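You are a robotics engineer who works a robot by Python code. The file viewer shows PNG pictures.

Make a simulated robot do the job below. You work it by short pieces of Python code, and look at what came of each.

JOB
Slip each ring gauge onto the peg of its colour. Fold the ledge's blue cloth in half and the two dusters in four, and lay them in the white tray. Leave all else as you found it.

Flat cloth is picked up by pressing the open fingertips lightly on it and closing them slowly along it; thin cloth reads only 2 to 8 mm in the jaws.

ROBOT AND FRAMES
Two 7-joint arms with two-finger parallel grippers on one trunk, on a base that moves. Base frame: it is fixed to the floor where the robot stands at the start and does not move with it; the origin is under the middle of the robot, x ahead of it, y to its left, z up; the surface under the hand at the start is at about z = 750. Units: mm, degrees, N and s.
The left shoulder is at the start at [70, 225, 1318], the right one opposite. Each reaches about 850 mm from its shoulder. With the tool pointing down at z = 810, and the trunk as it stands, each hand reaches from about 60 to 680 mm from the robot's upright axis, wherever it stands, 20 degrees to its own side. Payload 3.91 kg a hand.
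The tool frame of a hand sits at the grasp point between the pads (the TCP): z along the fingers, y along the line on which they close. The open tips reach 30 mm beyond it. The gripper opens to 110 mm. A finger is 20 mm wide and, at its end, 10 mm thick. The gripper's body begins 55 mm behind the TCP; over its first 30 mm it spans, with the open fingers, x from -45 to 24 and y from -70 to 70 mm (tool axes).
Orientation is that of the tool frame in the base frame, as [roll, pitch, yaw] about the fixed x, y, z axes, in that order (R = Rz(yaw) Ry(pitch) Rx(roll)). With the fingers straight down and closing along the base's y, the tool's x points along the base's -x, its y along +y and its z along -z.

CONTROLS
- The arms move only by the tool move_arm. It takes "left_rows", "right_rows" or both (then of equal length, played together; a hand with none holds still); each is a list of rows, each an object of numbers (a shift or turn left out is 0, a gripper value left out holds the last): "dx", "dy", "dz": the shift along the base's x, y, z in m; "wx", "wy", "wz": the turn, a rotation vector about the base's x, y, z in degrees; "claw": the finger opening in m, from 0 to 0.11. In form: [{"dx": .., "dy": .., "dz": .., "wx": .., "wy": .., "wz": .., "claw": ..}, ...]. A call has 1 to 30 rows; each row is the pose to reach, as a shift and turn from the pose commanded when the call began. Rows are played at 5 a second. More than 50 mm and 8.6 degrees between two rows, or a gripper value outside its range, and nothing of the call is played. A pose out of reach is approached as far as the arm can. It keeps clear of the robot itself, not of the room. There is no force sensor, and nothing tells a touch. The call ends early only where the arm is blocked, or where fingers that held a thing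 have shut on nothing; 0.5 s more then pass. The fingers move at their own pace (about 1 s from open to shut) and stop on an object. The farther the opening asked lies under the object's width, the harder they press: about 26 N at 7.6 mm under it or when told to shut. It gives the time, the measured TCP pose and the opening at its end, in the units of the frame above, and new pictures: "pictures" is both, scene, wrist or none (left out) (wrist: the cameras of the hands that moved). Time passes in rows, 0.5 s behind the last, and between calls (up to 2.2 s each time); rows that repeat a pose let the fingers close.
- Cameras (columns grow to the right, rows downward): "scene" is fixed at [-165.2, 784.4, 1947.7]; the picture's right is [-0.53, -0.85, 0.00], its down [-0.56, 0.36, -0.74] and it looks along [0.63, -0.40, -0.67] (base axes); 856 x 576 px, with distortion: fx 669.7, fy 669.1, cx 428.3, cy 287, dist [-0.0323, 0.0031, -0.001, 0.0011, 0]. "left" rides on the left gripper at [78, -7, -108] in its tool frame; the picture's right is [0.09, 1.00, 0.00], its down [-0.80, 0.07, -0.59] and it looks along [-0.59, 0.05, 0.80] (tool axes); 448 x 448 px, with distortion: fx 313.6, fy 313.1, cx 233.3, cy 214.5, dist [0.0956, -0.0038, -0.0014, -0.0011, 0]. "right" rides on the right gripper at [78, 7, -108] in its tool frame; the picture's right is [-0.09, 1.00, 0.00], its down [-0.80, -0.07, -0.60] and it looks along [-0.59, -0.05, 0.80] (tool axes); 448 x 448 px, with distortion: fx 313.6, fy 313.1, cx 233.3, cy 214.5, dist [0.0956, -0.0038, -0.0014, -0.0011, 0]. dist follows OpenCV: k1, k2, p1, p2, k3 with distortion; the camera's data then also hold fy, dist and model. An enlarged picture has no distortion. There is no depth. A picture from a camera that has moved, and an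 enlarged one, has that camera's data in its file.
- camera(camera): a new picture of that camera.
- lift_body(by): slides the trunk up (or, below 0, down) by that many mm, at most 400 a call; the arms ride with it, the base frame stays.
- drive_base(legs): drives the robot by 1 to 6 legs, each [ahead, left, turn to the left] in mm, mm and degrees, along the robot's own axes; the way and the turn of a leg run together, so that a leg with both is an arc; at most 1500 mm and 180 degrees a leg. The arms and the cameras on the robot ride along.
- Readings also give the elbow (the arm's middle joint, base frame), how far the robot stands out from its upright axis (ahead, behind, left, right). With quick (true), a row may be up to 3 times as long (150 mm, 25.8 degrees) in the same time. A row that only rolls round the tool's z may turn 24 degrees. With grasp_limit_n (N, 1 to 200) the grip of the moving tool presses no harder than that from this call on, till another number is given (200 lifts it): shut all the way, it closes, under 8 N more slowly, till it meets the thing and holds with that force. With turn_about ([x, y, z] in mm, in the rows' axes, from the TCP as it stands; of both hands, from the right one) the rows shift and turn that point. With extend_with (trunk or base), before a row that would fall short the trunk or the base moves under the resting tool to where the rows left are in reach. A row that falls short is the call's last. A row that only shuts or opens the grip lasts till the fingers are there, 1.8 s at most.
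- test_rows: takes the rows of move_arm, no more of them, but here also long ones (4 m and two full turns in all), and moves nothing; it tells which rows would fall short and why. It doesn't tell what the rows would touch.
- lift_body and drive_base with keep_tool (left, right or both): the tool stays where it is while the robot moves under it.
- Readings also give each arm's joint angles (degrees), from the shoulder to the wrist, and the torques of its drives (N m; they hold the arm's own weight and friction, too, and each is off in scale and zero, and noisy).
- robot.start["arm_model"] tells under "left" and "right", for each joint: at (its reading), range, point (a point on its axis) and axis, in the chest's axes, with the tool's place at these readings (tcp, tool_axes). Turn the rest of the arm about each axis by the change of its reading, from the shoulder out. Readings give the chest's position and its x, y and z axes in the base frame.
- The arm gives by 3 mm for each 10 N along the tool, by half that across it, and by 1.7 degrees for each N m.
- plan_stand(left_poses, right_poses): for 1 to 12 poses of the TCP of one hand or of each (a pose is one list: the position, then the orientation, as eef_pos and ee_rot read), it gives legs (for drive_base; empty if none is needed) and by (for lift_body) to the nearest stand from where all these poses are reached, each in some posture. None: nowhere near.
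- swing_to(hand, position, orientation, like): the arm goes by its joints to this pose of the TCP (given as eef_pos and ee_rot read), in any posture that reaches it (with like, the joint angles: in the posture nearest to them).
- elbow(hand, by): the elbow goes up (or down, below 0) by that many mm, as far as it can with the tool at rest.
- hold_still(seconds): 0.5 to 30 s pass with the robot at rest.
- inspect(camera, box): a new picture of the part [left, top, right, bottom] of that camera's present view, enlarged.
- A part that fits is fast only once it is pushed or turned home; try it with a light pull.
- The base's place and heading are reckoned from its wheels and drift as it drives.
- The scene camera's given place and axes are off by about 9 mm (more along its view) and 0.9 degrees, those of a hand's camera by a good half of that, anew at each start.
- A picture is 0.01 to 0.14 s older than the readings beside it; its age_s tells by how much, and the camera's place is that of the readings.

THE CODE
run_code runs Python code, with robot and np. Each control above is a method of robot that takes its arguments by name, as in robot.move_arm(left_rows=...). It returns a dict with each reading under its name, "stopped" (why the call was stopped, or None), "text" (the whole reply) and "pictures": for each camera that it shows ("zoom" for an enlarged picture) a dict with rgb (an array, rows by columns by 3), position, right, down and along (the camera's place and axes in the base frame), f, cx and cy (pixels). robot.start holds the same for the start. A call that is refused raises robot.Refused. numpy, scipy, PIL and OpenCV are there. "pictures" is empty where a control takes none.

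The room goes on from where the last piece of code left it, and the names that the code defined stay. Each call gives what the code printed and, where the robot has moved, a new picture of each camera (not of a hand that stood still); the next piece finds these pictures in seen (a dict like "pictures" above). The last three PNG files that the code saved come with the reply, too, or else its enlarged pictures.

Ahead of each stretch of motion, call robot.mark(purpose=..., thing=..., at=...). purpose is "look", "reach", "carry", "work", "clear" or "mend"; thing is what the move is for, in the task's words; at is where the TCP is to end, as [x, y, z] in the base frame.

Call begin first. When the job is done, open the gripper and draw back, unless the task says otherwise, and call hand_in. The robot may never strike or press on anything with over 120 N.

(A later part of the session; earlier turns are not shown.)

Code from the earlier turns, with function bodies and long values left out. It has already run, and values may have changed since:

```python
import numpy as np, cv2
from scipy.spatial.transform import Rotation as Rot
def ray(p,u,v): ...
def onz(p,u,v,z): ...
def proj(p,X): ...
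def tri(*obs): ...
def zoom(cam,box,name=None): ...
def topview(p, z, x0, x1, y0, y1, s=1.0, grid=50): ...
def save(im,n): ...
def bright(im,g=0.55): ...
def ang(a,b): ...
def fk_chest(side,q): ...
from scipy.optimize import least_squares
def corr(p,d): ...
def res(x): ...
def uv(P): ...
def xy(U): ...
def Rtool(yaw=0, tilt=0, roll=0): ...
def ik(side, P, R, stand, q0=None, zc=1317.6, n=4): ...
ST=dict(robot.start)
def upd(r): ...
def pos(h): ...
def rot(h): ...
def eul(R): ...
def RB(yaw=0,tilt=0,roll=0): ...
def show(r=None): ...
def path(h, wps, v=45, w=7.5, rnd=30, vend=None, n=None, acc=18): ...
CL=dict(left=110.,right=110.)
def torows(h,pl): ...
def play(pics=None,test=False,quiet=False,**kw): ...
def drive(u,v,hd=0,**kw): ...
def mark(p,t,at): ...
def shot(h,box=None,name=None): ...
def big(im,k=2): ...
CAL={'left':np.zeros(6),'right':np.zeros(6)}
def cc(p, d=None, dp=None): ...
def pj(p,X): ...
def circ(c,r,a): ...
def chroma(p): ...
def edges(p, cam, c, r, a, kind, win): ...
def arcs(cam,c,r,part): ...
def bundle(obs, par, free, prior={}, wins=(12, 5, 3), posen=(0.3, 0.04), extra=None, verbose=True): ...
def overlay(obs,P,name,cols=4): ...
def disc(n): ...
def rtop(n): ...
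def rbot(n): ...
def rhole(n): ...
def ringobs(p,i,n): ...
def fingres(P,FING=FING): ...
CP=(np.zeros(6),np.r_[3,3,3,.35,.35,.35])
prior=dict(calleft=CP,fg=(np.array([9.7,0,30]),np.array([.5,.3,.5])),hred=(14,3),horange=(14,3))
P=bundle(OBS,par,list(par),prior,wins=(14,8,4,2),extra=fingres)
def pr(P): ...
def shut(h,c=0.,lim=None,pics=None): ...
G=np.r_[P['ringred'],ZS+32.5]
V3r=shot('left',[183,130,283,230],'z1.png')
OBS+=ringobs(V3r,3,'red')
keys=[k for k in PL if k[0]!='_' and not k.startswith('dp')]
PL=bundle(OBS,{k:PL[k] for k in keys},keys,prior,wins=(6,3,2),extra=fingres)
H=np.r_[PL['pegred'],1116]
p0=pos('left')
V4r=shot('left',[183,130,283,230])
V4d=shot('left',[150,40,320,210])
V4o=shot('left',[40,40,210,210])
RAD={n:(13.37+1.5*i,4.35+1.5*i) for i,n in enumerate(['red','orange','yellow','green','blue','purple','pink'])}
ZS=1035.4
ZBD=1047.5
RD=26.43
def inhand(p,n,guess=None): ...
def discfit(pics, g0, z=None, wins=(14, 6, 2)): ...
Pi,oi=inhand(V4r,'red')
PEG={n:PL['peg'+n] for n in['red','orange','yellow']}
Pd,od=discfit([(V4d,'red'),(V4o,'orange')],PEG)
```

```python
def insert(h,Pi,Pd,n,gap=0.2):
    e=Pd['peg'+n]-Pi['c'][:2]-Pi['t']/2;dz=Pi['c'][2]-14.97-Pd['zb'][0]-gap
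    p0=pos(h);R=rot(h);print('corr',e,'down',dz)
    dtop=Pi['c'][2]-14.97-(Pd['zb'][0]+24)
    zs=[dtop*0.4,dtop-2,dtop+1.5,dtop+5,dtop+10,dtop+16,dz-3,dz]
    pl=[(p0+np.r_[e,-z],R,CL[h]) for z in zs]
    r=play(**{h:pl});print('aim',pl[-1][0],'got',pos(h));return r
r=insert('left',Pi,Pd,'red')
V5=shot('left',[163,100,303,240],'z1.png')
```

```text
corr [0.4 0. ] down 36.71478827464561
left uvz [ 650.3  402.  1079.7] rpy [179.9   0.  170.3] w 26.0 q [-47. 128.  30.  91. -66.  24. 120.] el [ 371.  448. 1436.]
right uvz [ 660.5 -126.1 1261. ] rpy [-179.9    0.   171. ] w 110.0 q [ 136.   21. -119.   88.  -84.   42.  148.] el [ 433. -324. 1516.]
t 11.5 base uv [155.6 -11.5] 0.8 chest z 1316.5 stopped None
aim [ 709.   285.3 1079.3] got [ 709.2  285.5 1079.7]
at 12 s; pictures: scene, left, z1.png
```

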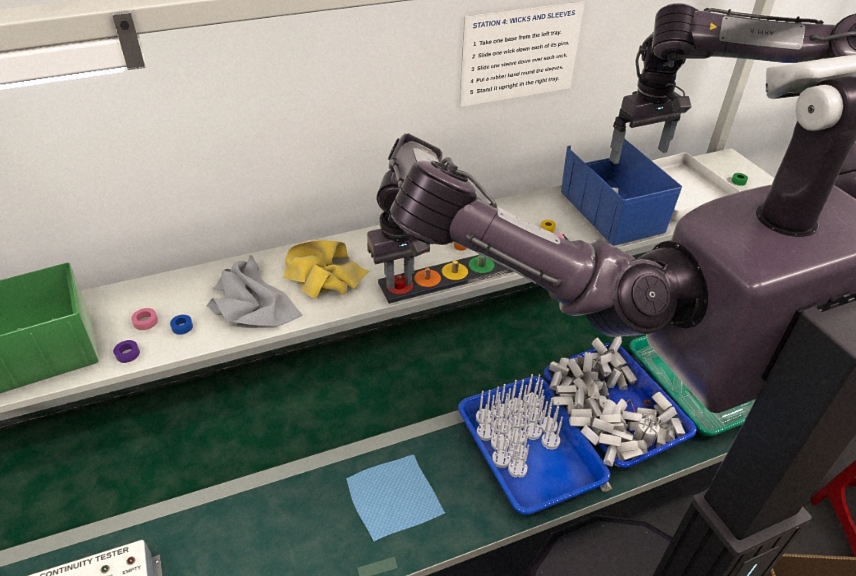

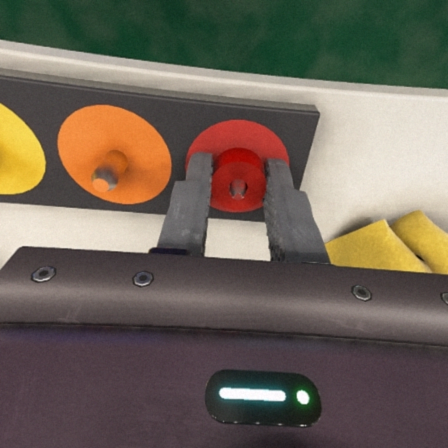

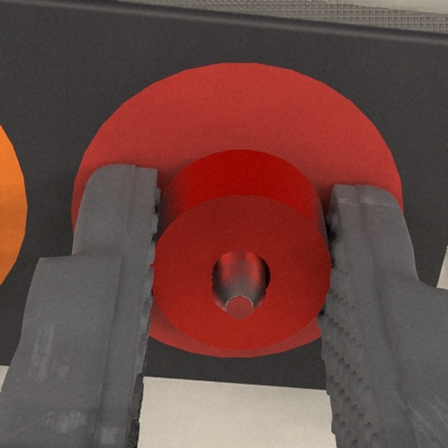

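```python
def release(h,n,extra=16):
    mark('clear',n+' ring gauge',pos(h)+[0,0,35]);shut(h,2*RAD[n][0]+extra)
release('left','red')
G=np.r_[PL['ringorange'],ZS+32.5];p0=pos('left')
mark('reach','orange ring gauge',G)
pl=path('left',[(p0+[0,0,38],None,None),(G+[0,0,46],RB(0),50),(G,None,None)],vend=8,rnd=20)
t=play(left=pl,test=True)
if 'every row' in t['text']:
    r=play(left=pl);print(G,pos('left'))
    V6r=shot('left',[183,130,283,230],'z1.png')
```

```text
left width 42.5 stopped None
9 rows: left hand would fall short: row 6, 7, 8, 9 (row 6: joint 1, 2 at its end (1 is at the shoulder); short by 6.0 mm and 0.0 degrees; another posture of the arm reaches the last pose; with extend_with the robot looks for a place from which the rows are in reach)
at 13 s; pictures: scene, left
```

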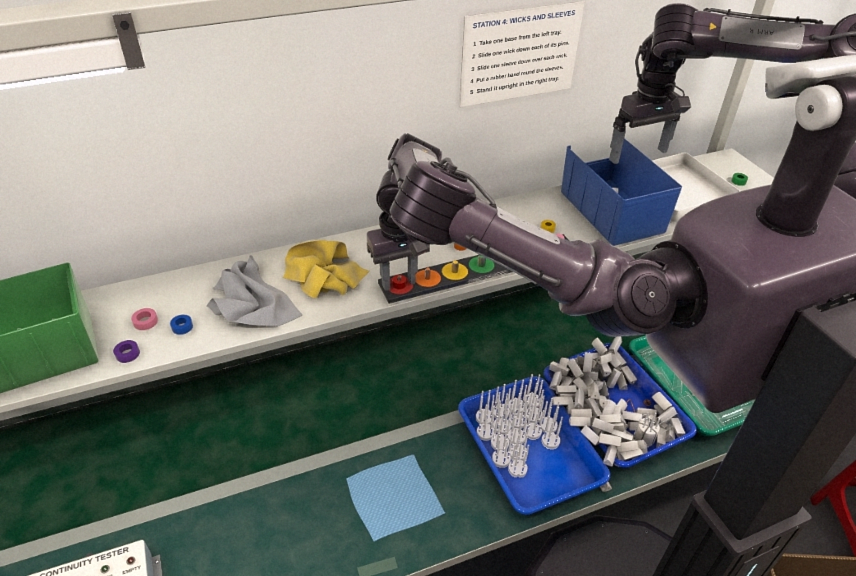

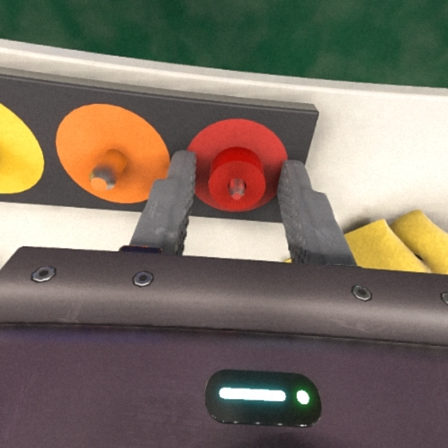

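```python
QL=[120,25,-125,75,-72,35,130]
def stand():
    b=ST['robot x, y, heading'];return (*uv(b[:2]),b[2]+9.8)
A=stand();print(A)
T=dict(orange=(734.4,231),yellow=(726,20),green=(735,-530),blue=(700,822),purple=(662,923),pink=(738,886))
PG={n:(650.5,401.7-59.8*i) for i,n in enumerate(['red','orange','yellow','green','blue','purple','pink'])}
for n in ['orange','yellow']:
    print(n,ik('left',[*T[n],1068],Rtool(0),A,QL),ik('left',[*PG[n],1078],Rtool(0),A,QL),ik('left',[*PG[n],1120],Rtool(0),A,QL))
for B in [(155,300,-20),(160,330,-10),(170,310,-25)]:
  print(B,'green',ik('right',[*PG['green'],1080],Rtool(0),B,QL))
  for n in ['blue','purple','pink']:
    print(n,ik('left',[*T[n],1068],Rtool(0),B,QL),ik('left',[*PG[n],1078],Rtool(0),B,QL),ik('left',[*PG[n],1120],Rtool(0),B,QL))
def tcp_of(side,q,stand_=None):
    s=stand() if stand_ is None else stand_
    p,R,pts=fk_chest(side,q);Rb=Rot.from_euler('z',s[2],degrees=True).as_matrix();o=np.array([s[0],s[1],ST['chest position'][2]])
    return Rb@(p+[4.6,.5,0])+o,Rb@R,(pts+[4.6,.5,0])@Rb.T+o
e0,q0=ik('left',[640,402,1160],Rtool(0),A,ST['left_joint angles']);e1,q1=ik('left',[690,240,1160],Rtool(0),A,QL);print(e0,q0,e1,q1)
for a in np.linspace(0,1,9):
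    p,R,pts=tcp_of('left',q0+(q1-q0)*a);print(p,R[:,2].round(2).tolist(),pts[3])
```

```text
(np.float64(155.62467489887644), np.float64(-11.478700388938591), 0.8000000000000007)
orange (0.0, array([ 112.,   28., -129.,   75.,  -68.,   26.,  134.])) (0.0, array([ 123.,   52., -134.,   94.,  -72.,   19.,  126.])) (0.0, array([ 129.,   51., -135.,   94.,  -76.,   23.,  125.]))
yellow (0.0, array([ 106.,    2., -118.,   64.,  -72.,   27.,  151.])) (0.0, array([ 122.,   47., -131.,   98.,  -70.,   19.,  136.])) (0.0, array([ 127.,   46., -131.,   98.,  -75.,   23.,  135.]))
(155, 300, -20) green (0.0, array([ 109.,  -11., -114.,   67.,  -71.,   28.,  149.]))
blue (0.0, array([ -9., 105., -14.,  68., -74.,  23.,  91.])) (21.8, array([ 101.,   14., -103.,   77.,  -82.,   15.,  170.])) (24.2, array([ 109.,   12., -107.,   77.,  -82.,   23.,  170.]))
purple (0.0, array([-14., 103., -16.,  48., -75.,  30.,  72.])) (13.6, array([ 101.,    1., -105.,   63.,  -82.,   18.,  170.])) (16.0, array([ 108.,   -1., -109.,   63.,  -82.,   27.,  170.]))
pink (0.0, array([ 107.,   66., -145.,   23.,  -80.,   39.,   68.])) (0.0, array([ 102.,  -13., -111.,   47.,  -80.,   25.,  170.])) (0.0, array([ 108.,  -14., -113.,   47.,  -82.,   31.,  170.]))
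(160, 330, -10) green (0.0, array([ 110.,   10., -114.,   85.,  -72.,   22.,  154.]))
blue (0.0, array([ 126.,   70., -141.,   69.,  -79.,   17.,   95.])) (0.0, array([ 103.,   -8., -106.,   62.,  -80.,   20.,  170.])) (0.0, array([ 109.,   -8., -107.,   63.,  -81.,   26.,  170.]))
purple (0.0, array([ 128.,   74., -145.,   54.,  -81.,   19.,   77.])) (7.3, array([ 100.,  -21., -107.,   43.,  -82.,   22.,  164.])) (8.5, array([ 107.,  -21., -109.,   45.,  -82.,   30.,  166.]))
pink (0.0, array([ 110.,   56., -143.,   38.,  -76.,   35.,   81.])) (48.0, array([  98.,  -21., -102.,   45.,  -79.,   16.,  167.])) (48.8, array([ 106.,  -21., -105.,   47.,  -78.,   24.,  170.]))
(170, 310, -25) green (0.0, array([ 110.,  -15., -113.,   67.,  -71.,   29.,  148.]))
blue (0.0, array([ 47., 104., -60.,  73., -82.,  13.,  87.])) (41.9, array([ 101.,   20., -104.,   81.,  -82.,   15.,  170.])) (44.4, array([ 110.,   18., -109.,   80.,  -82.,   24.,  170.]))
purple (0.0, array([ 47., 104., -65.,  53., -82.,  18.,  67.])) (34.2, array([ 101.,    6., -106.,   65.,  -82.,   19.,  170.])) (36.5, array([ 109.,    4., -111.,   65.,  -82.,   28.,  170.]))
pink (0.0, array([-23., 105., -13.,  47., -72.,  35.,  79.])) (17.3, array([ 101.,   -8., -109.,   49.,  -82.,   23.,  170.])) (19.6, array([ 108.,  -10., -115.,   49.,  -82.,   33.,  170.]))
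0.0 [-37. 129.  30.  90. -76.  30. 116.] 0.0 [ 126.   35. -127.   87.  -77.   30.  135.]
[ 640.1  406.  1160.7] [0.0, 0.01, -1.0] [ 351.   440.9 1464.7]
[ 589.5  494.7 1165.4] [0.08, -0.08, -0.99] [ 277.4  478.1 1447.1]
[ 553.1  515.6 1124.2] [0.14, -0.24, -0.96] [ 232.8  502.5 1396.1]
[ 555.4  473.6 1071.5] [0.16, -0.44, -0.88] [ 230.1  512.6 1334.2]
[ 586.4  390.5 1040.9] [0.11, -0.59, -0.8] [ 267.6  508.2 1287. ]
[ 620.8  297.8 1042.3] [0.0, -0.64, -0.77] [ 329.5  490.2 1274.5]
[ 644.7  228.1 1064.2] [-0.1, -0.55, -0.83] [ 392.3  460.4 1304.8]
[ 665.   205.2 1098.7] [-0.11, -0.33, -0.94] [ 432.3  420.9 1371.8]
[ 690.4  236.8 1158.8] [-0.0, -0.01, -1.0] [ 433.1  374.3 1458.5]
at 13 s; pictures: none, as the robot has not moved
```

```python
p0=pos('left');mark('clear','red ring gauge',xy([625,385,1175]))
r=play(left=path('left',[(p0+[0,0,35],None,None),(xy([625,385,1175]),None,50)],rnd=20,vend=20),quiet=True)
mark('reach','orange ring gauge',G)
try:
    r=upd(robot.swing_to(hand='left',position=xy([670,240,1165]).tolist(),orientation=eul(RB(0)),like=[128,38,-128,92,-78,30,135]));print(r['text']);show()
except robot.Refused as e: print('refused',e)
```

```text
t: 20.5
left_eef_pos: [700.9, 122.2, 1165.3]
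left_ee_rot: [-179.9, 0.0, 170.2]
left_gripper_width: 51.0
left_joint angles: [132.8, 36.8, -131.5, 95.1, -74.0, 31.5, 139.8]
left_joint torques: [12.49, -3.59, 6.0, -2.8, 0.1, -0.06, 0.04]
left_elbow: [471.0, 310.0, 1477.0]
right_eef_pos: [630.0, -237.4, 1260.5]
right_ee_rot: [-179.9, 0.0, 171.0]
right_gripper_width: 110.0
right_joint angles: [136.2, 21.2, -118.8, 87.9, -83.7, 42.3, 147.9]
right_joint torques: [15.76, -1.57, 6.03, -4.18, -0.16, -0.23, 0.29]
right_elbow: [372.0, -393.0, 1517.0]
trunk travel left (down, up): [-813.0, 127.0]
robot x, y, heading: [151.4, -37.8, -9.0]
stands out: [570.0, 260.0, 480.0, 390.0]
chest position: [156.6, -36.7, 1317.1]
chest axes: [[0.9874, -0.158, -0.0045], [0.158, 0.9874, -0.0006], [0.0045, -0.0001, 1.0]]
left uvz [ 669.9  239.7 1165.3] rpy [-179.9    0.   170.2] w 51.0 q [ 133.   37. -132.   95.  -74.   32.  140.] el [ 411.  386. 1477.]
right uvz [ 661.2 -126.7 1260.5] rpy [-179.9    0.   171. ] w 110.0 q [ 136.   21. -119.   88.  -84.   42.  148.] el [ 433. -324. 1517.]
t 20.5 base uv [155.6 -11.5] 0.8 chest z 1317.1 stopped None
at 20 s; pictures: scene, left
```

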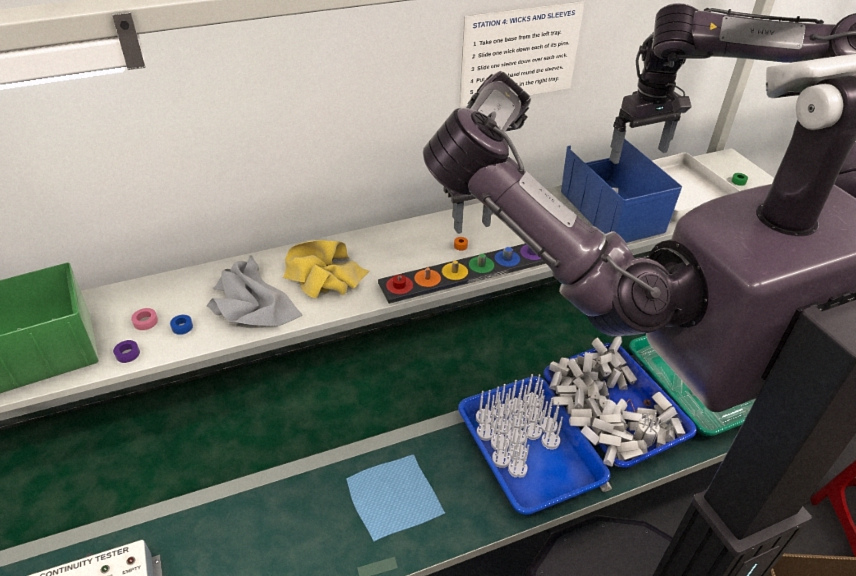

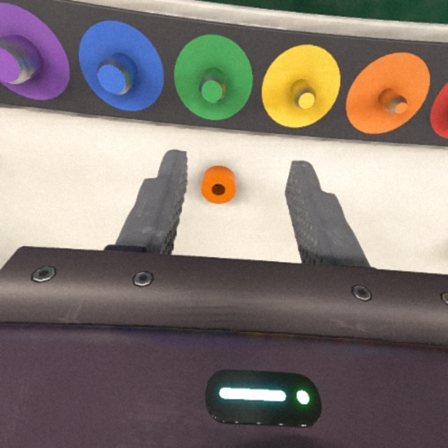

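```python
def boxat(h,X,half):
    p=cc(shot(h));q=pj(p,np.array(X,float))[0];d=np.linalg.norm(p['position']-X);s=max(half*p['f']/d,38)
    b=[max(0,q[0]-s),max(0,q[1]-s),min(448,q[0]+s),min(448,q[1]+s)]
    return shot(h,b)
def ringfit(p,n,g0,wins=(14,6,2)):
    par={'ring'+n:g0[:2],'zs':[ZS],'h'+n:[14.97],'R'+n:RAD[n]}
    obs=ringobs(p,0,n);P=bundle(obs,par,['ring'+n,'zs'],dict(zs=(ZS,0.7)),wins=wins,posen=None);return P,obs
def pick_carry(h,n,G,pegxy,Rg,Rp,via=None,op=20):
    mark('reach',n+' ring gauge',G)
    pl=path(h,(via or [])+[(G+[0,0,24],Rg,2*RAD[n][0]+op),(G,None,None)],vend=8,rnd=20)
    t=play(**{h:pl},test=True)
    if 'every row' not in t['text']: return None
    play(**{h:pl},quiet=True);print('aim',G,'got',pos(h))
    shut(h)
    if abs(ST[h+'_gripper_width']-2*RAD[n][0])>3: print('odd width');return None
    return True
def carry(h,n,pegxy,Rp,lift=42):
    H=np.r_[pegxy,1116];mark('carry',n+' ring gauge',np.r_[pegxy,ZBD+32.5]);p0=pos(h)
    pl=path(h,[(p0+[0,0,lift+6],None,None),(H,Rp,None)],rnd=25)
    t=play(**{h:pl},test=True)
    if 'every row' not in t['text']: return None
    play(**{h:pl});return True
def align(h,n,others=[],PEGS=None,wins=(14,6,2)):
    PEGS=PEG if PEGS is None else PEGS
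    pr_=boxat(h,pos(h)+rot(h)@[0,0,22],RAD[n][0]+10)
    pics=[(boxat(h,np.r_[PEGS[m],ZBD],42),m) for m in [n]+others]
    Pi,oi=inhand(pr_,n);Pd,od=discfit(pics,PEGS,wins=wins);pr(Pi);pr(Pd)
    overlay(oi+od,dict(Pi,**{k:v for k,v in Pd.items() if k!='_cams'},_cams=Pi['_cams']+Pd['_cams']),'z1.png')
    print('ring in tool',pr_['R'].T@(Pi['c']-pr_['tcp']),'err',Pd['peg'+n]-Pi['c'][:2]-Pi['t']/2)
    return Pi,Pd
PEG={n:xy(PG[n]) for n in PG}
V7=boxat('left',np.r_[PL['ringorange'],1043],30)
Pr,o=ringfit(V7,'orange',PL['ringorange']);pr(Pr)
V7d=[(boxat('left',np.r_[PEG[m],ZBD],40),m) for m in ['orange','yellow','green','blue','purple']]
Pd,od=discfit(V7d,PEG);pr(Pd)
for m in ['orange','yellow','green','blue','purple']: print(m,uv(Pd['peg'+m]));PEG[m]=Pd['peg'+m]
G=np.r_[Pr['ringorange'],ZS+32.5]
if pick_carry('left','orange',G,None,RB(0),None) and carry('left','orange',PEG['orange'],RB(0)):
    Pi,Pd=align('left','orange',['yellow'])
```

```text
n,med: [(36, 0.02), (31, 0.03), (72, 0.02)]
{'ringorange': [763.29, 102.65], 'zs': [1035.64], 'horange': [14.97], 'Rorange': [14.87, 5.85]}
n,med: [(72, 0.03), (72, 0.03), (72, 0.04), (72, 0.05), (43, 0.04)]
{'pegorange': [699.59, 226.39], 'pegyellow': [689.21, 167.38], 'peggreen': [678.85, 108.4], 'pegblue': [668.47, 49.45], 'pegpurple': [658.08, -9.5], 'zb': [1047.11], 'rd': [26.43]}
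orange [650.9 342.2]
yellow [650.7 282.2]
green [650.5 222.4]
blue [650.3 162.5]
purple [650.1 102.7]
5 rows: every row is in reach
aim [ 763.3  102.7 1067.9] got [ 763.7  102.7 1067.8]
left width 28.2 stopped None
7 rows: every row is in reach
left uvz [ 650.2  342.9 1115. ] rpy [179.8   0.2 170.2] w 28.2 q [ 130.   52. -134.   96.  -77.   21.  126.] el [ 377.  447. 1429.]
right uvz [ 661.3 -126.3 1260.5] rpy [-179.9    0.   171. ] w 110.0 q [ 136.   21. -119.   88.  -84.   42.  148.] el [ 433. -324. 1517.]
t 25.0 base uv [155.6 -11.5] 0.8 chest z 1316.6 stopped None
n,med: [(38, 0.03), (72, 0.03), (30, 0.02)]
n,med: [(46, 0.04), (72, 0.03)]
{'c': [699.09, 227.32, 1097.5], 't': [0.09, 0.06]}
{'pegorange': [699.2, 226.01], 'pegyellow': [688.82, 167.07], 'zb': [1047.16], 'rd': [26.43]}
ring in tool [ 0.1  0.1 17.5] err [ 0.1 -1.3]
at 25 s; pictures: scene, left, z1.png
```

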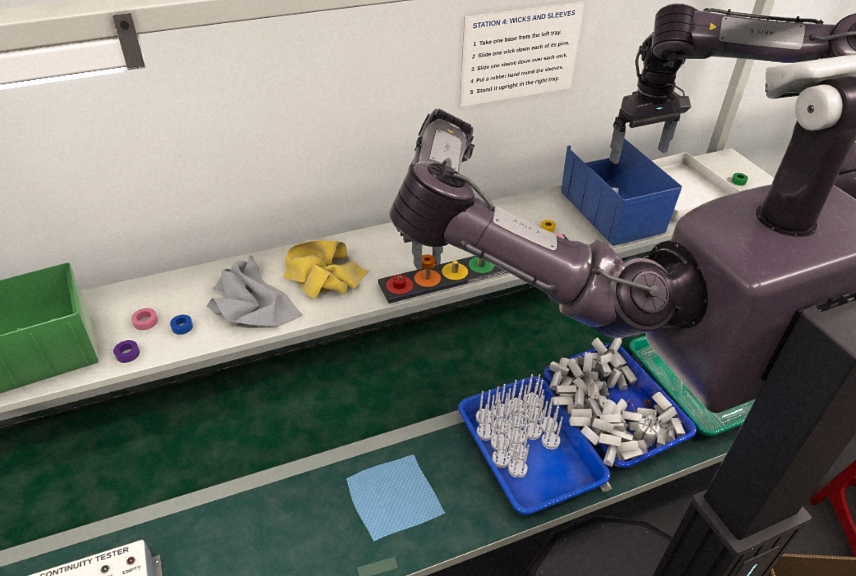

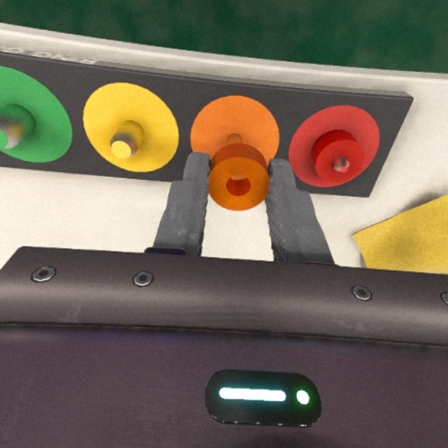

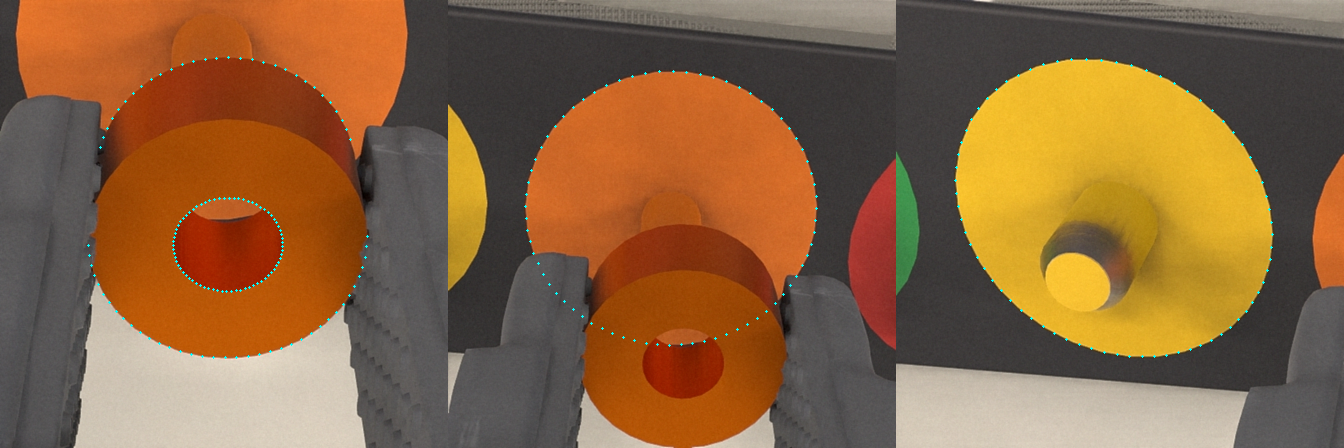

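```python
r=insert('left',Pi,Pd,'orange')
V5=shot('left',[163,100,303,240],'z1.png')
```

```text
corr [ 0.1 -1.3] down 35.17033472732855
left uvz [ 650.4  341.6 1080.3] rpy [179.9   0.1 170.2] w 28.2 q [ 126.   52. -135.   96.  -72.   19.  127.] el [ 385.  447. 1419.]
right uvz [ 661.2 -126.2 1260.6] rpy [-179.9    0.   171. ] w 110.0 q [ 136.   21. -119.   88.  -84.   42.  148.] el [ 433. -324. 1517.]
t 26.8 base uv [155.6 -11.5] 0.8 chest z 1317.4 stopped None
aim [ 699.2  225.9 1079.8] got [ 699.1  225.9 1080.3]
at 27 s; pictures: scene, left, z1.png
```

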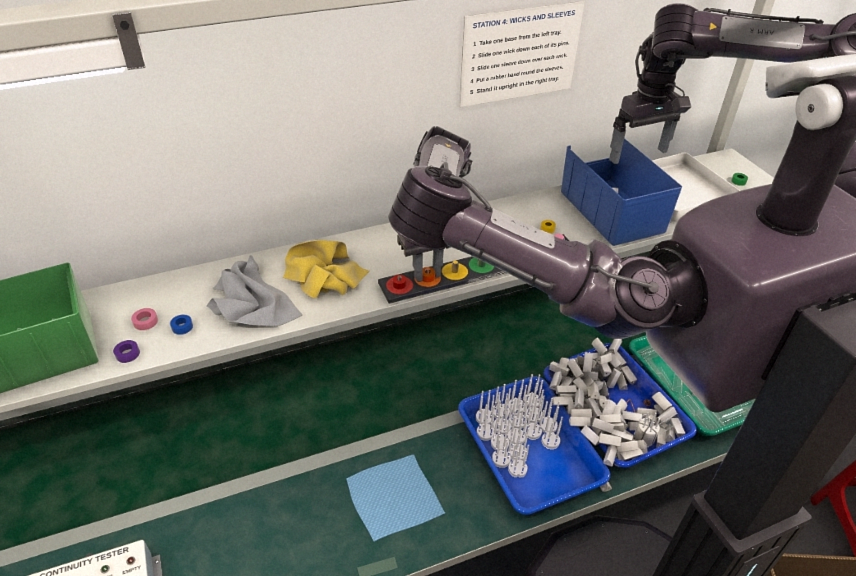

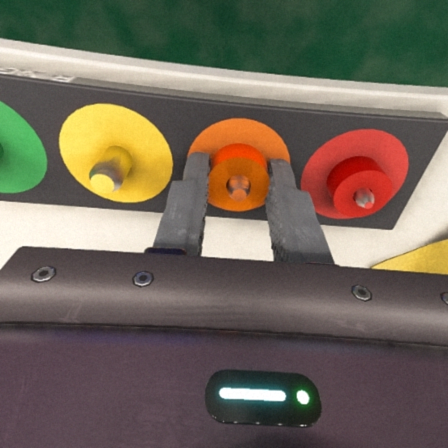

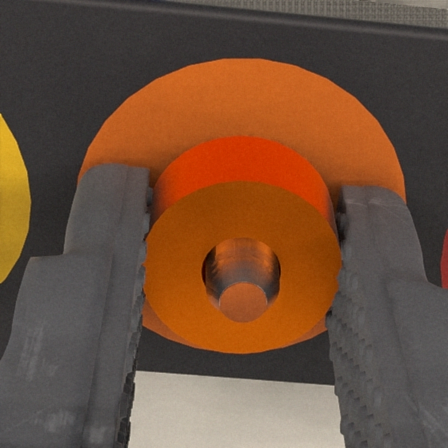

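```python
W1=shot('right');W1y=shot('right',[343,90,423,170]);W1d=shot('right',[350,0,448,100])
G1=shot('right',[80,150,160,230]);G2=shot('right',[325,135,405,215])
save(np.hstack([G1['rgb'],G2['rgb'],W1y['rgb'],W1d['rgb']]),'z1.png');save(big(W1['rgb']),'z2.png')
for q in [(316,43),(303,255),(74,60),(140,265)]: print(q,uv(onz(W1,*q,1168)))
print(uv(onz(W1,383,130,1050)))
```

```text
(316, 43) [ 618.6  -77.  1168. ]
(303, 255) [ 782.3  -74.1 1168. ]
(74, 60) [ 618.  -213.6 1168. ]
(140, 265) [ 783.7 -219.6 1168. ]
[ 723.8   23.9 1050. ]
at 27 s; pictures: z1.png, z2.png
```

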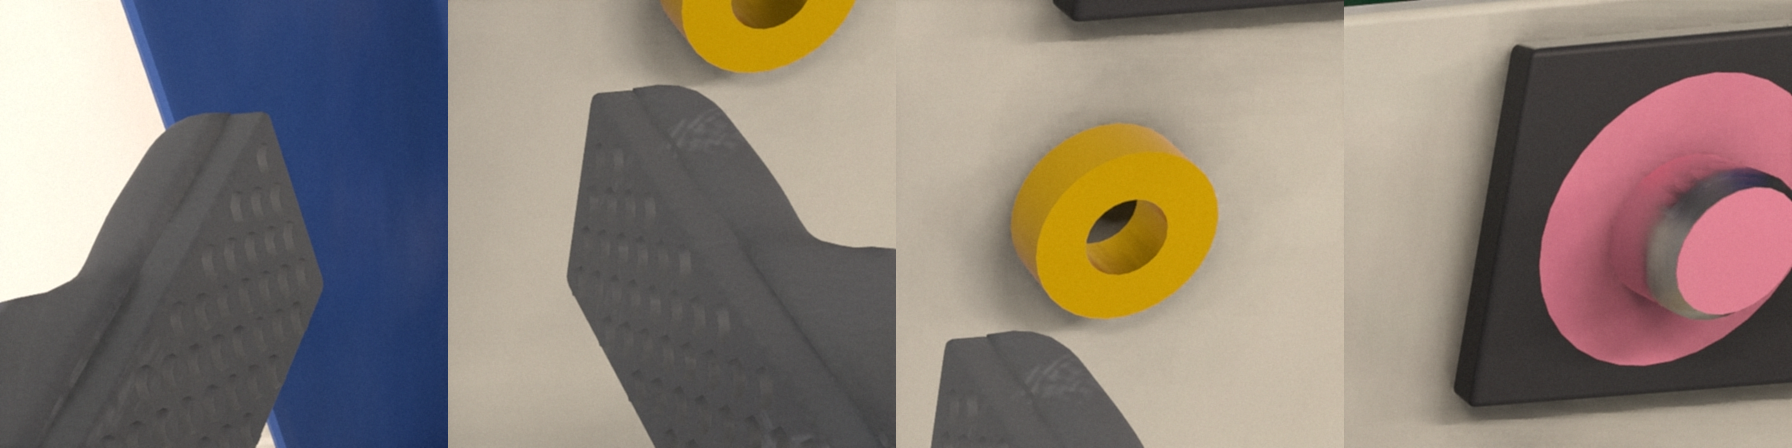

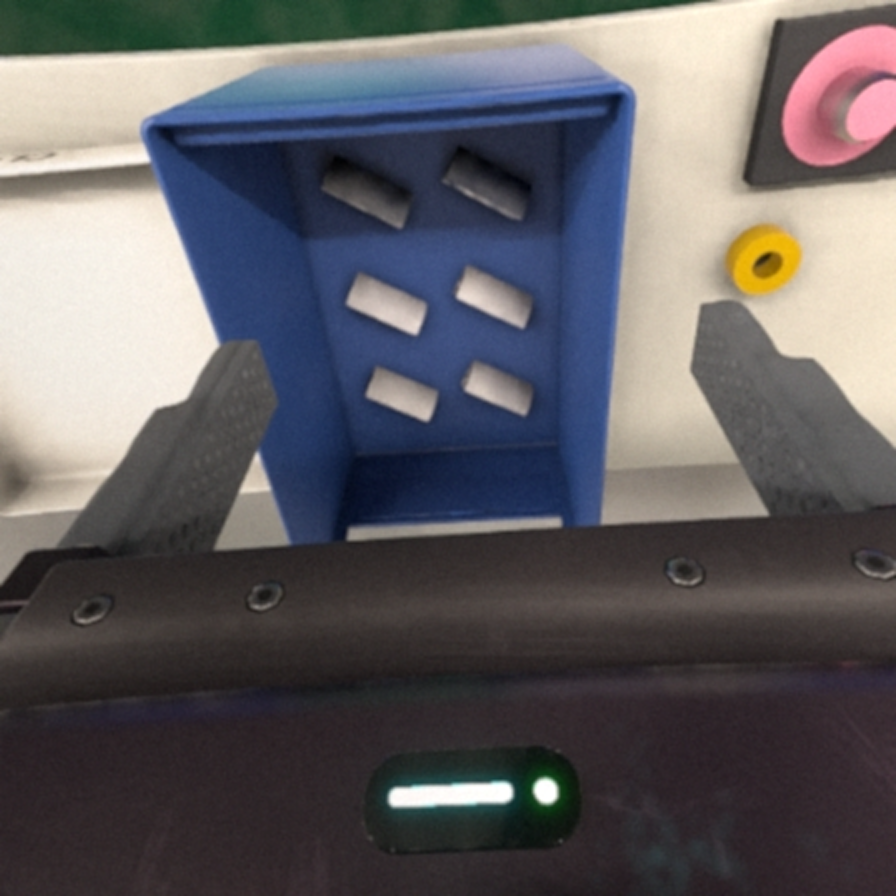

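```python
release('left','orange')
p0=pos('left');GY=xy([724,22,ZS+32.5])
mark('reach','yellow ring gauge',GY)
pl=path('left',[(p0+[0,0,42],None,None),(xy([680,30,1125]),RB(0),54)],rnd=20)
pr_=path('right',[(xy([655,-320,1252]),RB(0),None),(xy([645,-470,1180]),None,70)],rnd=40)
t=play(left=pl,right=pr_,test=True)
if 'every row' in t['text']:
    r=play(left=pl,right=pr_)
```

```text
left width 45.2 stopped None
11 rows: right hand would fall short: row 9, 10, 11 (row 9: joint 3, 5 at its end (1 is at the shoulder); short by 19.0 mm and 0.0 degrees; another posture of the arm reaches the last pose; with extend_with the robot looks for a place from which the rows are in reach)
at 28 s; pictures: scene, left
```

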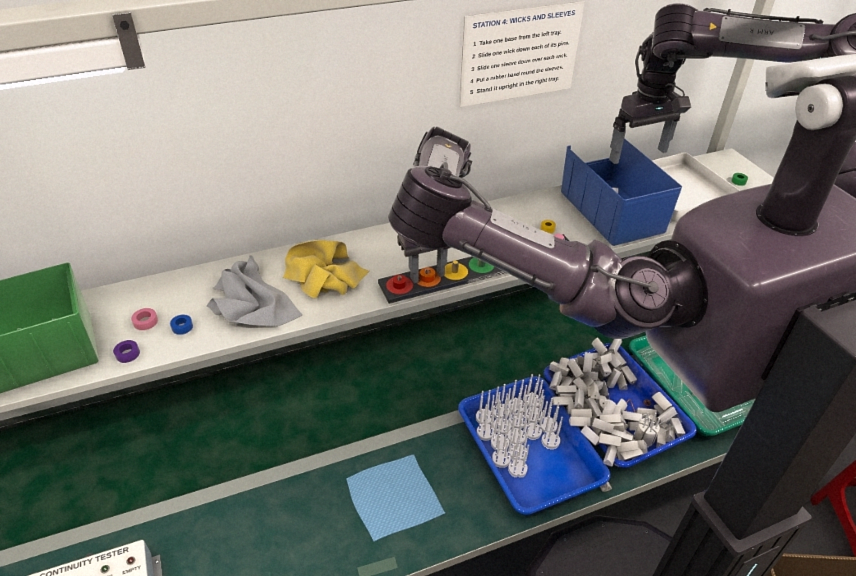

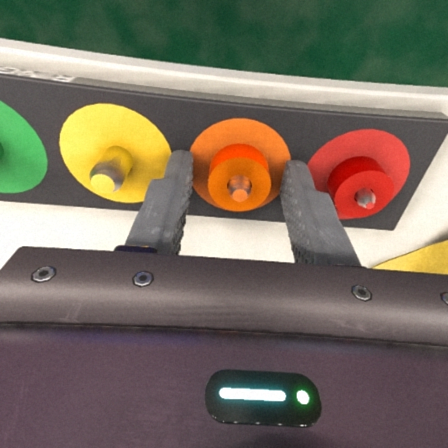

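```python
for tgt,R_ in [([660,-450,1160],RB(-10,0)),([660,-450,1170],RB(-15,6)),([670,-440,1170],RB(-15,0))]:
    pr_=path('right',[(xy([665,-310,1250]),RB(0),None),(xy(tgt),R_,70)],rnd=40)
    t=play(left=pl,right=pr_,test=True)
    if 'every row' in t['text']: break
print(tgt)
if 'every row' in t['text']:
    r=play(left=pl,right=pr_)
```

```text
10 rows: every row is in reach
[660, -450, 1160]
left uvz [ 680.5   29.1 1125.4] rpy [179.5  -0.2 170.3] w 54.2 q [ 117.   10. -116.   82.  -73.   29.  160.] el [ 491.  251. 1447.]
right uvz [ 658.8 -451.6 1160.7] rpy [179.8   0.  160.4] w 70.5 q [ 141.   54. -148.   84.  -80.   29.  119.] el [ 362. -467. 1452.]
t 30.7 base uv [155.6 -11.5] 0.8 chest z 1317.2 stopped None
at 31 s; pictures: scene, right, left
```

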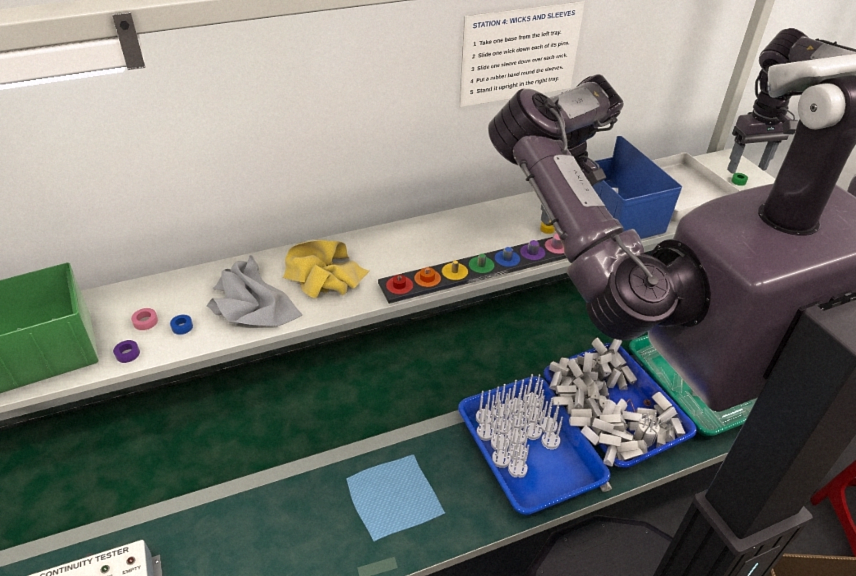

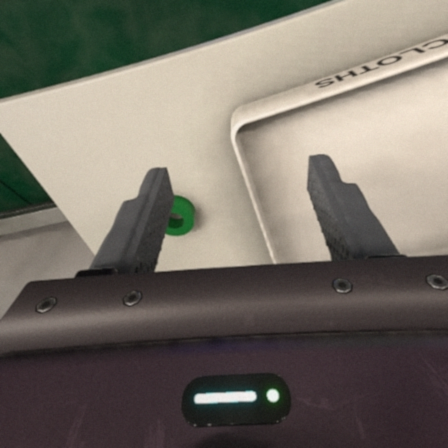

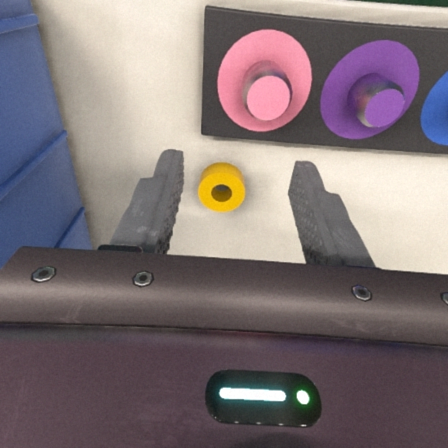

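```python
W2=shot('right');W2g=shot('right',[140,175,220,255]);G3=shot('right',[120,148,200,228]);G4=shot('right',[280,137,360,217])
g0=onz(cc(shot('left')),221,193,1050.4)
V8=boxat('left',g0-[0,0,7],30);Pr,o=ringfit(V8,'yellow',g0);pr(Pr);PY=Pr
V8d=[(boxat('left',np.r_[PEG[m],ZBD],40),m) for m in ['purple','pink']]
Pd,od=discfit(V8d,PEG);pr(Pd)
for m in ['purple','pink']: print(m,uv(Pd['peg'+m]));PEG[m]=Pd['peg'+m]
G=np.r_[Pr['ringyellow'],ZS+32.5]
if pick_carry('left','yellow',G,None,RB(0),None) and carry('left','yellow',PEG['yellow'],RB(0)):
    Pi,Pd=align('left','yellow',['green'])
```

```text
n,med: [(36, 0.02), (30, 0.02), (72, 0.02)]
{'ringyellow': [715.85, -99.9], 'zs': [1035.37], 'hyellow': [14.97], 'Ryellow': [16.37, 7.35]}
n,med: [(72, 0.04), (72, 0.03)]
{'pegpurple': [658.4, -10.06], 'pegpink': [648.01, -69.02], 'zb': [1047.23], 'rd': [26.43]}
purple [650.5 102.1]
pink [650.3  42.3]
4 rows: every row is in reach
aim [ 715.8  -99.9 1067.9] got [ 716.2  -99.3 1067.7]
left width 32.0 stopped None
10 rows: every row is in reach
left uvz [ 651.   282.6 1115.4] rpy [180.   -0.1 170.3] w 32.0 q [ 128.   47. -131.   99.  -74.   22.  136.] el [ 398.  426. 1439.]
right uvz [ 658.6 -451.3 1160.8] rpy [179.8   0.  160.4] w 70.5 q [ 141.   54. -148.   84.  -80.   29.  118.] el [ 362. -467. 1452.]
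t 35.4 base uv [155.6 -11.5] 0.8 chest z 1317.1 stopped None
n,med: [(38, 0.03), (72, 0.02), (28, 0.02)]
n,med: [(52, 0.03), (72, 0.04)]
{'c': [689.84, 167.93, 1097.74], 't': [0.0, -0.03]}
{'pegyellow': [688.98, 167.04], 'peggreen': [678.6, 108.05], 'zb': [1046.86], 'rd': [26.43]}
ring in tool [-0.2  0.3 17.7] err [-0.9 -0.9]
at 35 s; pictures: scene, left, z1.png
```

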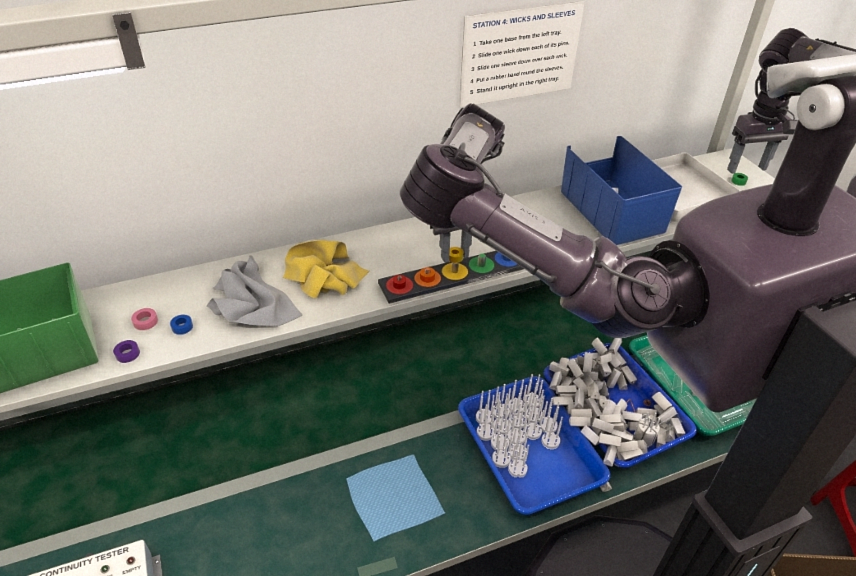

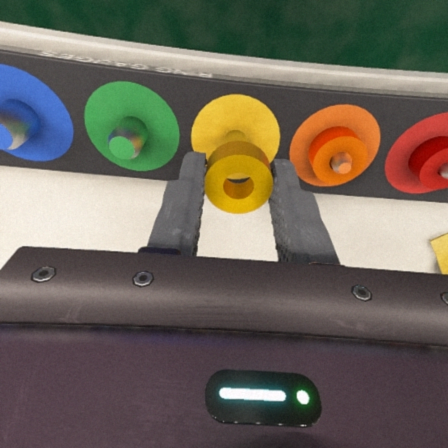

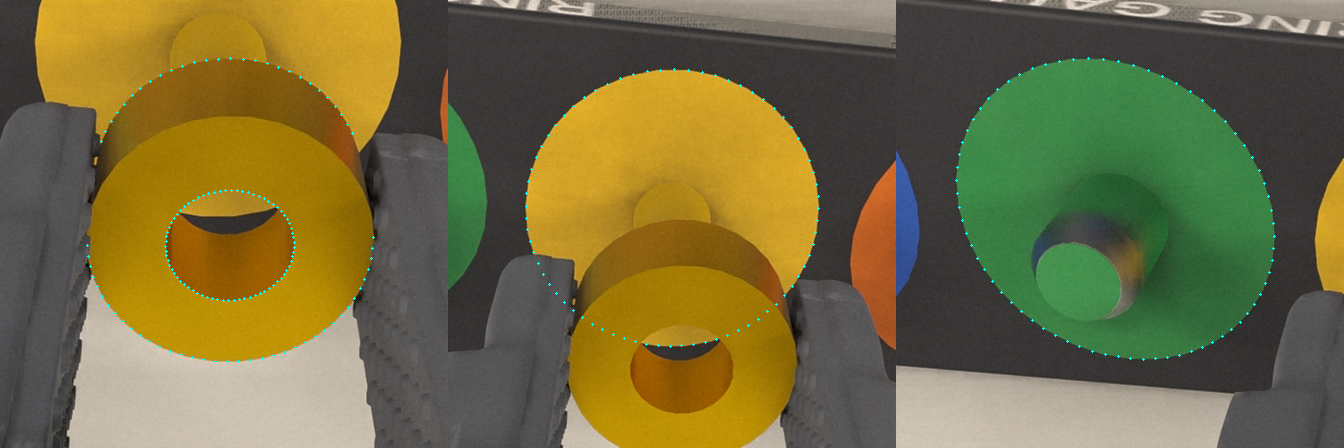

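```python
r=insert('left',Pi,Pd,'yellow')
V5=shot('left',[163,100,303,240],'z1.png')
save(np.hstack([G3['rgb'],G4['rgb'],W2g['rgb']]),'z2.png')
FR=[(G1,(268,113),(10,-1)),(G1,(323,287),(-10,-1)),(G2,(145,94),(10,1)),(G2,(119,283),(-10,1))]
parR=dict(calright=np.zeros(6),zb=[ZBD],zs=[ZS],rd=[RD],pegpink=PEG['pink'],ringyellow=PY['ringyellow'],hyellow=[14.97],Ryellow=RAD['yellow'],fg=PL['fg'])
obsR=[(W1d,11,disc('pink'),'disc','all')]+ringobs(W1y,11,'yellow')
f=least_squares(lambda d:np.r_[fingres(dict(calright=d,fg=PL['fg']),FR),d/CP[1],(pj(cc(W1y,d),np.r_[PY['ringyellow'],ZS+15])[0]-[231,237])/3],np.zeros(6));print(f.x,f.fun)
parR['calright']=f.x
PR=bundle(obsR,parR,['calright'],dict(calright=CP),wins=(10,5,2),posen=(0.5,0.05),extra=lambda P:fingres(P,FR));pr(PR);overlay(obsR,PR,'z3.png')
CAL['right']=PR['calright'].copy()
```

```text
corr [-0.9 -0.9] down 35.70845299672537
left uvz [ 650.   282.1 1080. ] rpy [180.   -0.1 170.3] w 32.0 q [ 123.   47. -131.   99.  -71.   19.  137.] el [ 406.  428. 1424.]
right uvz [ 658.6 -451.4 1160.7] rpy [179.8   0.  160.4] w 70.5 q [ 141.   54. -148.   84.  -80.   29.  118.] el [ 362. -467. 1452.]
t 37.4 base uv [155.6 -11.5] 0.8 chest z 1317.1 stopped None
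aim [ 688.7  166.8 1079.7] got [ 688.5  167.4 1080. ]
[ 5.2 -1.7 -3.3  0.1  0.1  0.1] [-0.4 -0.1  0.2  0.1  0.1  0.   0.1 -0.   1.7 -0.6 -1.1  0.4  0.2  0.3 -0.1  0.1]
n,med: [(56, 0.06), (35, 0.08), (29, 0.05), (72, 0.05)]
{'calright': [4.84, -1.46, -2.9, 0.15, 0.11, 0.21], 'zb': [1047.5], 'zs': [1035.4], 'rd': [26.43], 'pegpink': [648.01, -69.02], 'ringyellow': [715.85, -99.9], 'hyellow': [14.97], 'Ryellow': [16.37, 7.35], 'fg': [9.58, -0.02, 30.04], 'dp11': [0.36, 0.62, -0.83, 0.02, 0.0, -0.0]}
at 37 s; pictures: scene, left, z1.png, z2.png, z3.png
```

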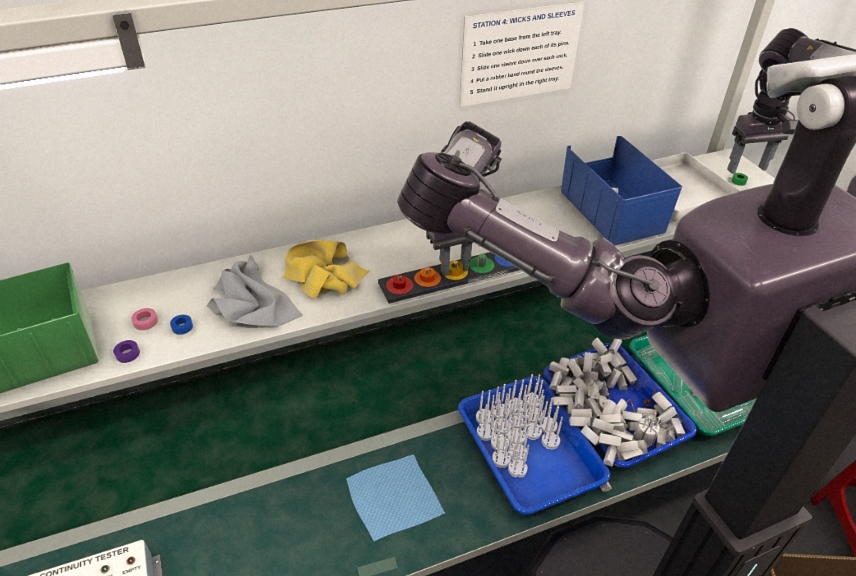

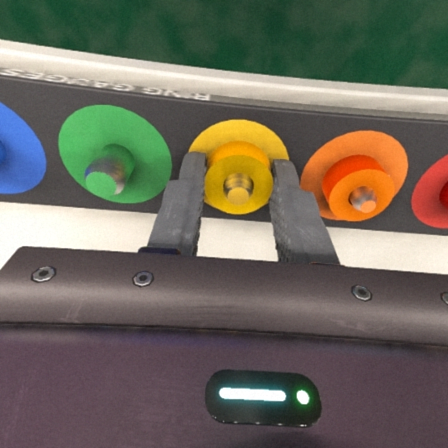

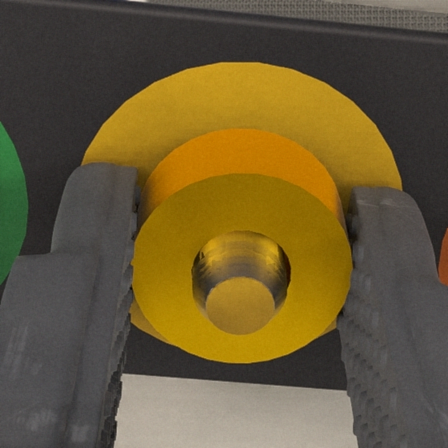

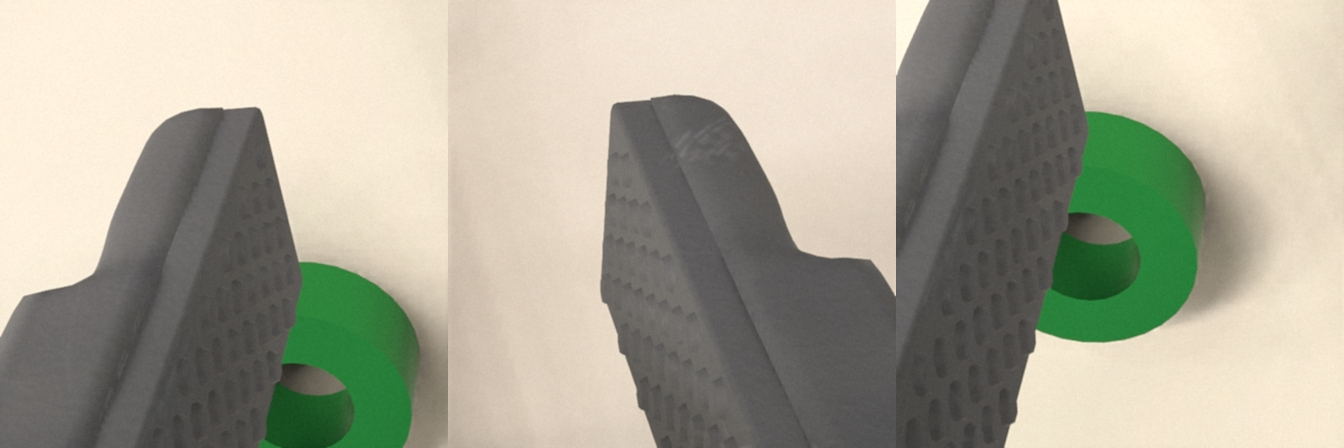

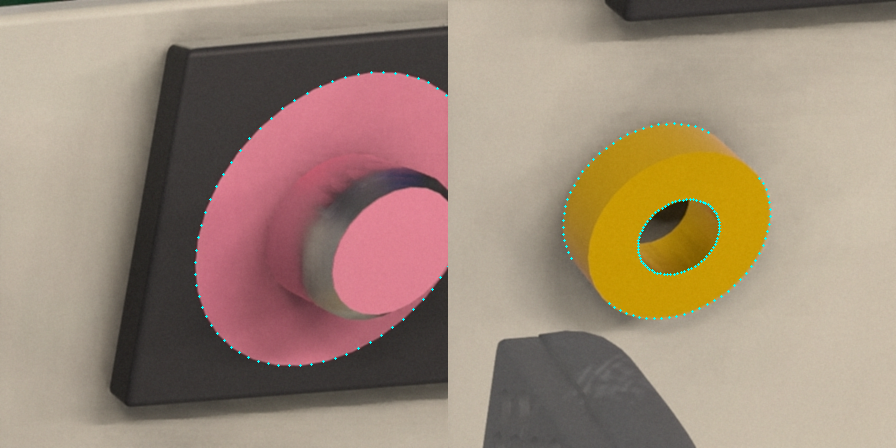

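```python
g0=onz(cc(W2g),198,257,1050.4);Pr,o=ringfit(W2g,'green',g0,wins=(8,4,2));pr(Pr);print(uv(Pr['ringgreen']));PGr=Pr
release('left','yellow')
p0=pos('left');tgt=xy([330,470,1170])
mark('look','floor left of the base',tgt)
pl=path('left',[(p0+[0,0,45],None,None),(xy([560,330,1150]),RB(15),None),(tgt,RB(70),100)],rnd=30)
t=play(left=pl,test=True)
if 'every row' in t['text']:
    r=play(left=pl);LF=shot('left');save(big(bright(LF['rgb'],0.7)),'z1.png')
```

```text
n,med: [(21, 0.02), (20, 0.04), (43, 0.03)]
{'ringgreen': [630.35, -644.67], 'zs': [1035.66], 'hgreen': [14.97], 'Rgreen': [17.87, 8.85]}
[ 730.9 -528. ]
left width 49.0 stopped None
13 rows: left hand would fall short: row 5, 6, 7, 8, 9, 10, 11, 12, 13 (row 5: joint 3, 5 at its end (1 is at the shoulder); short by 18.0 mm and 3.0 degrees; another posture of the arm reaches the last pose; with extend_with the robot looks for a place from which the rows are in reach)
at 38 s; pictures: scene, left
```

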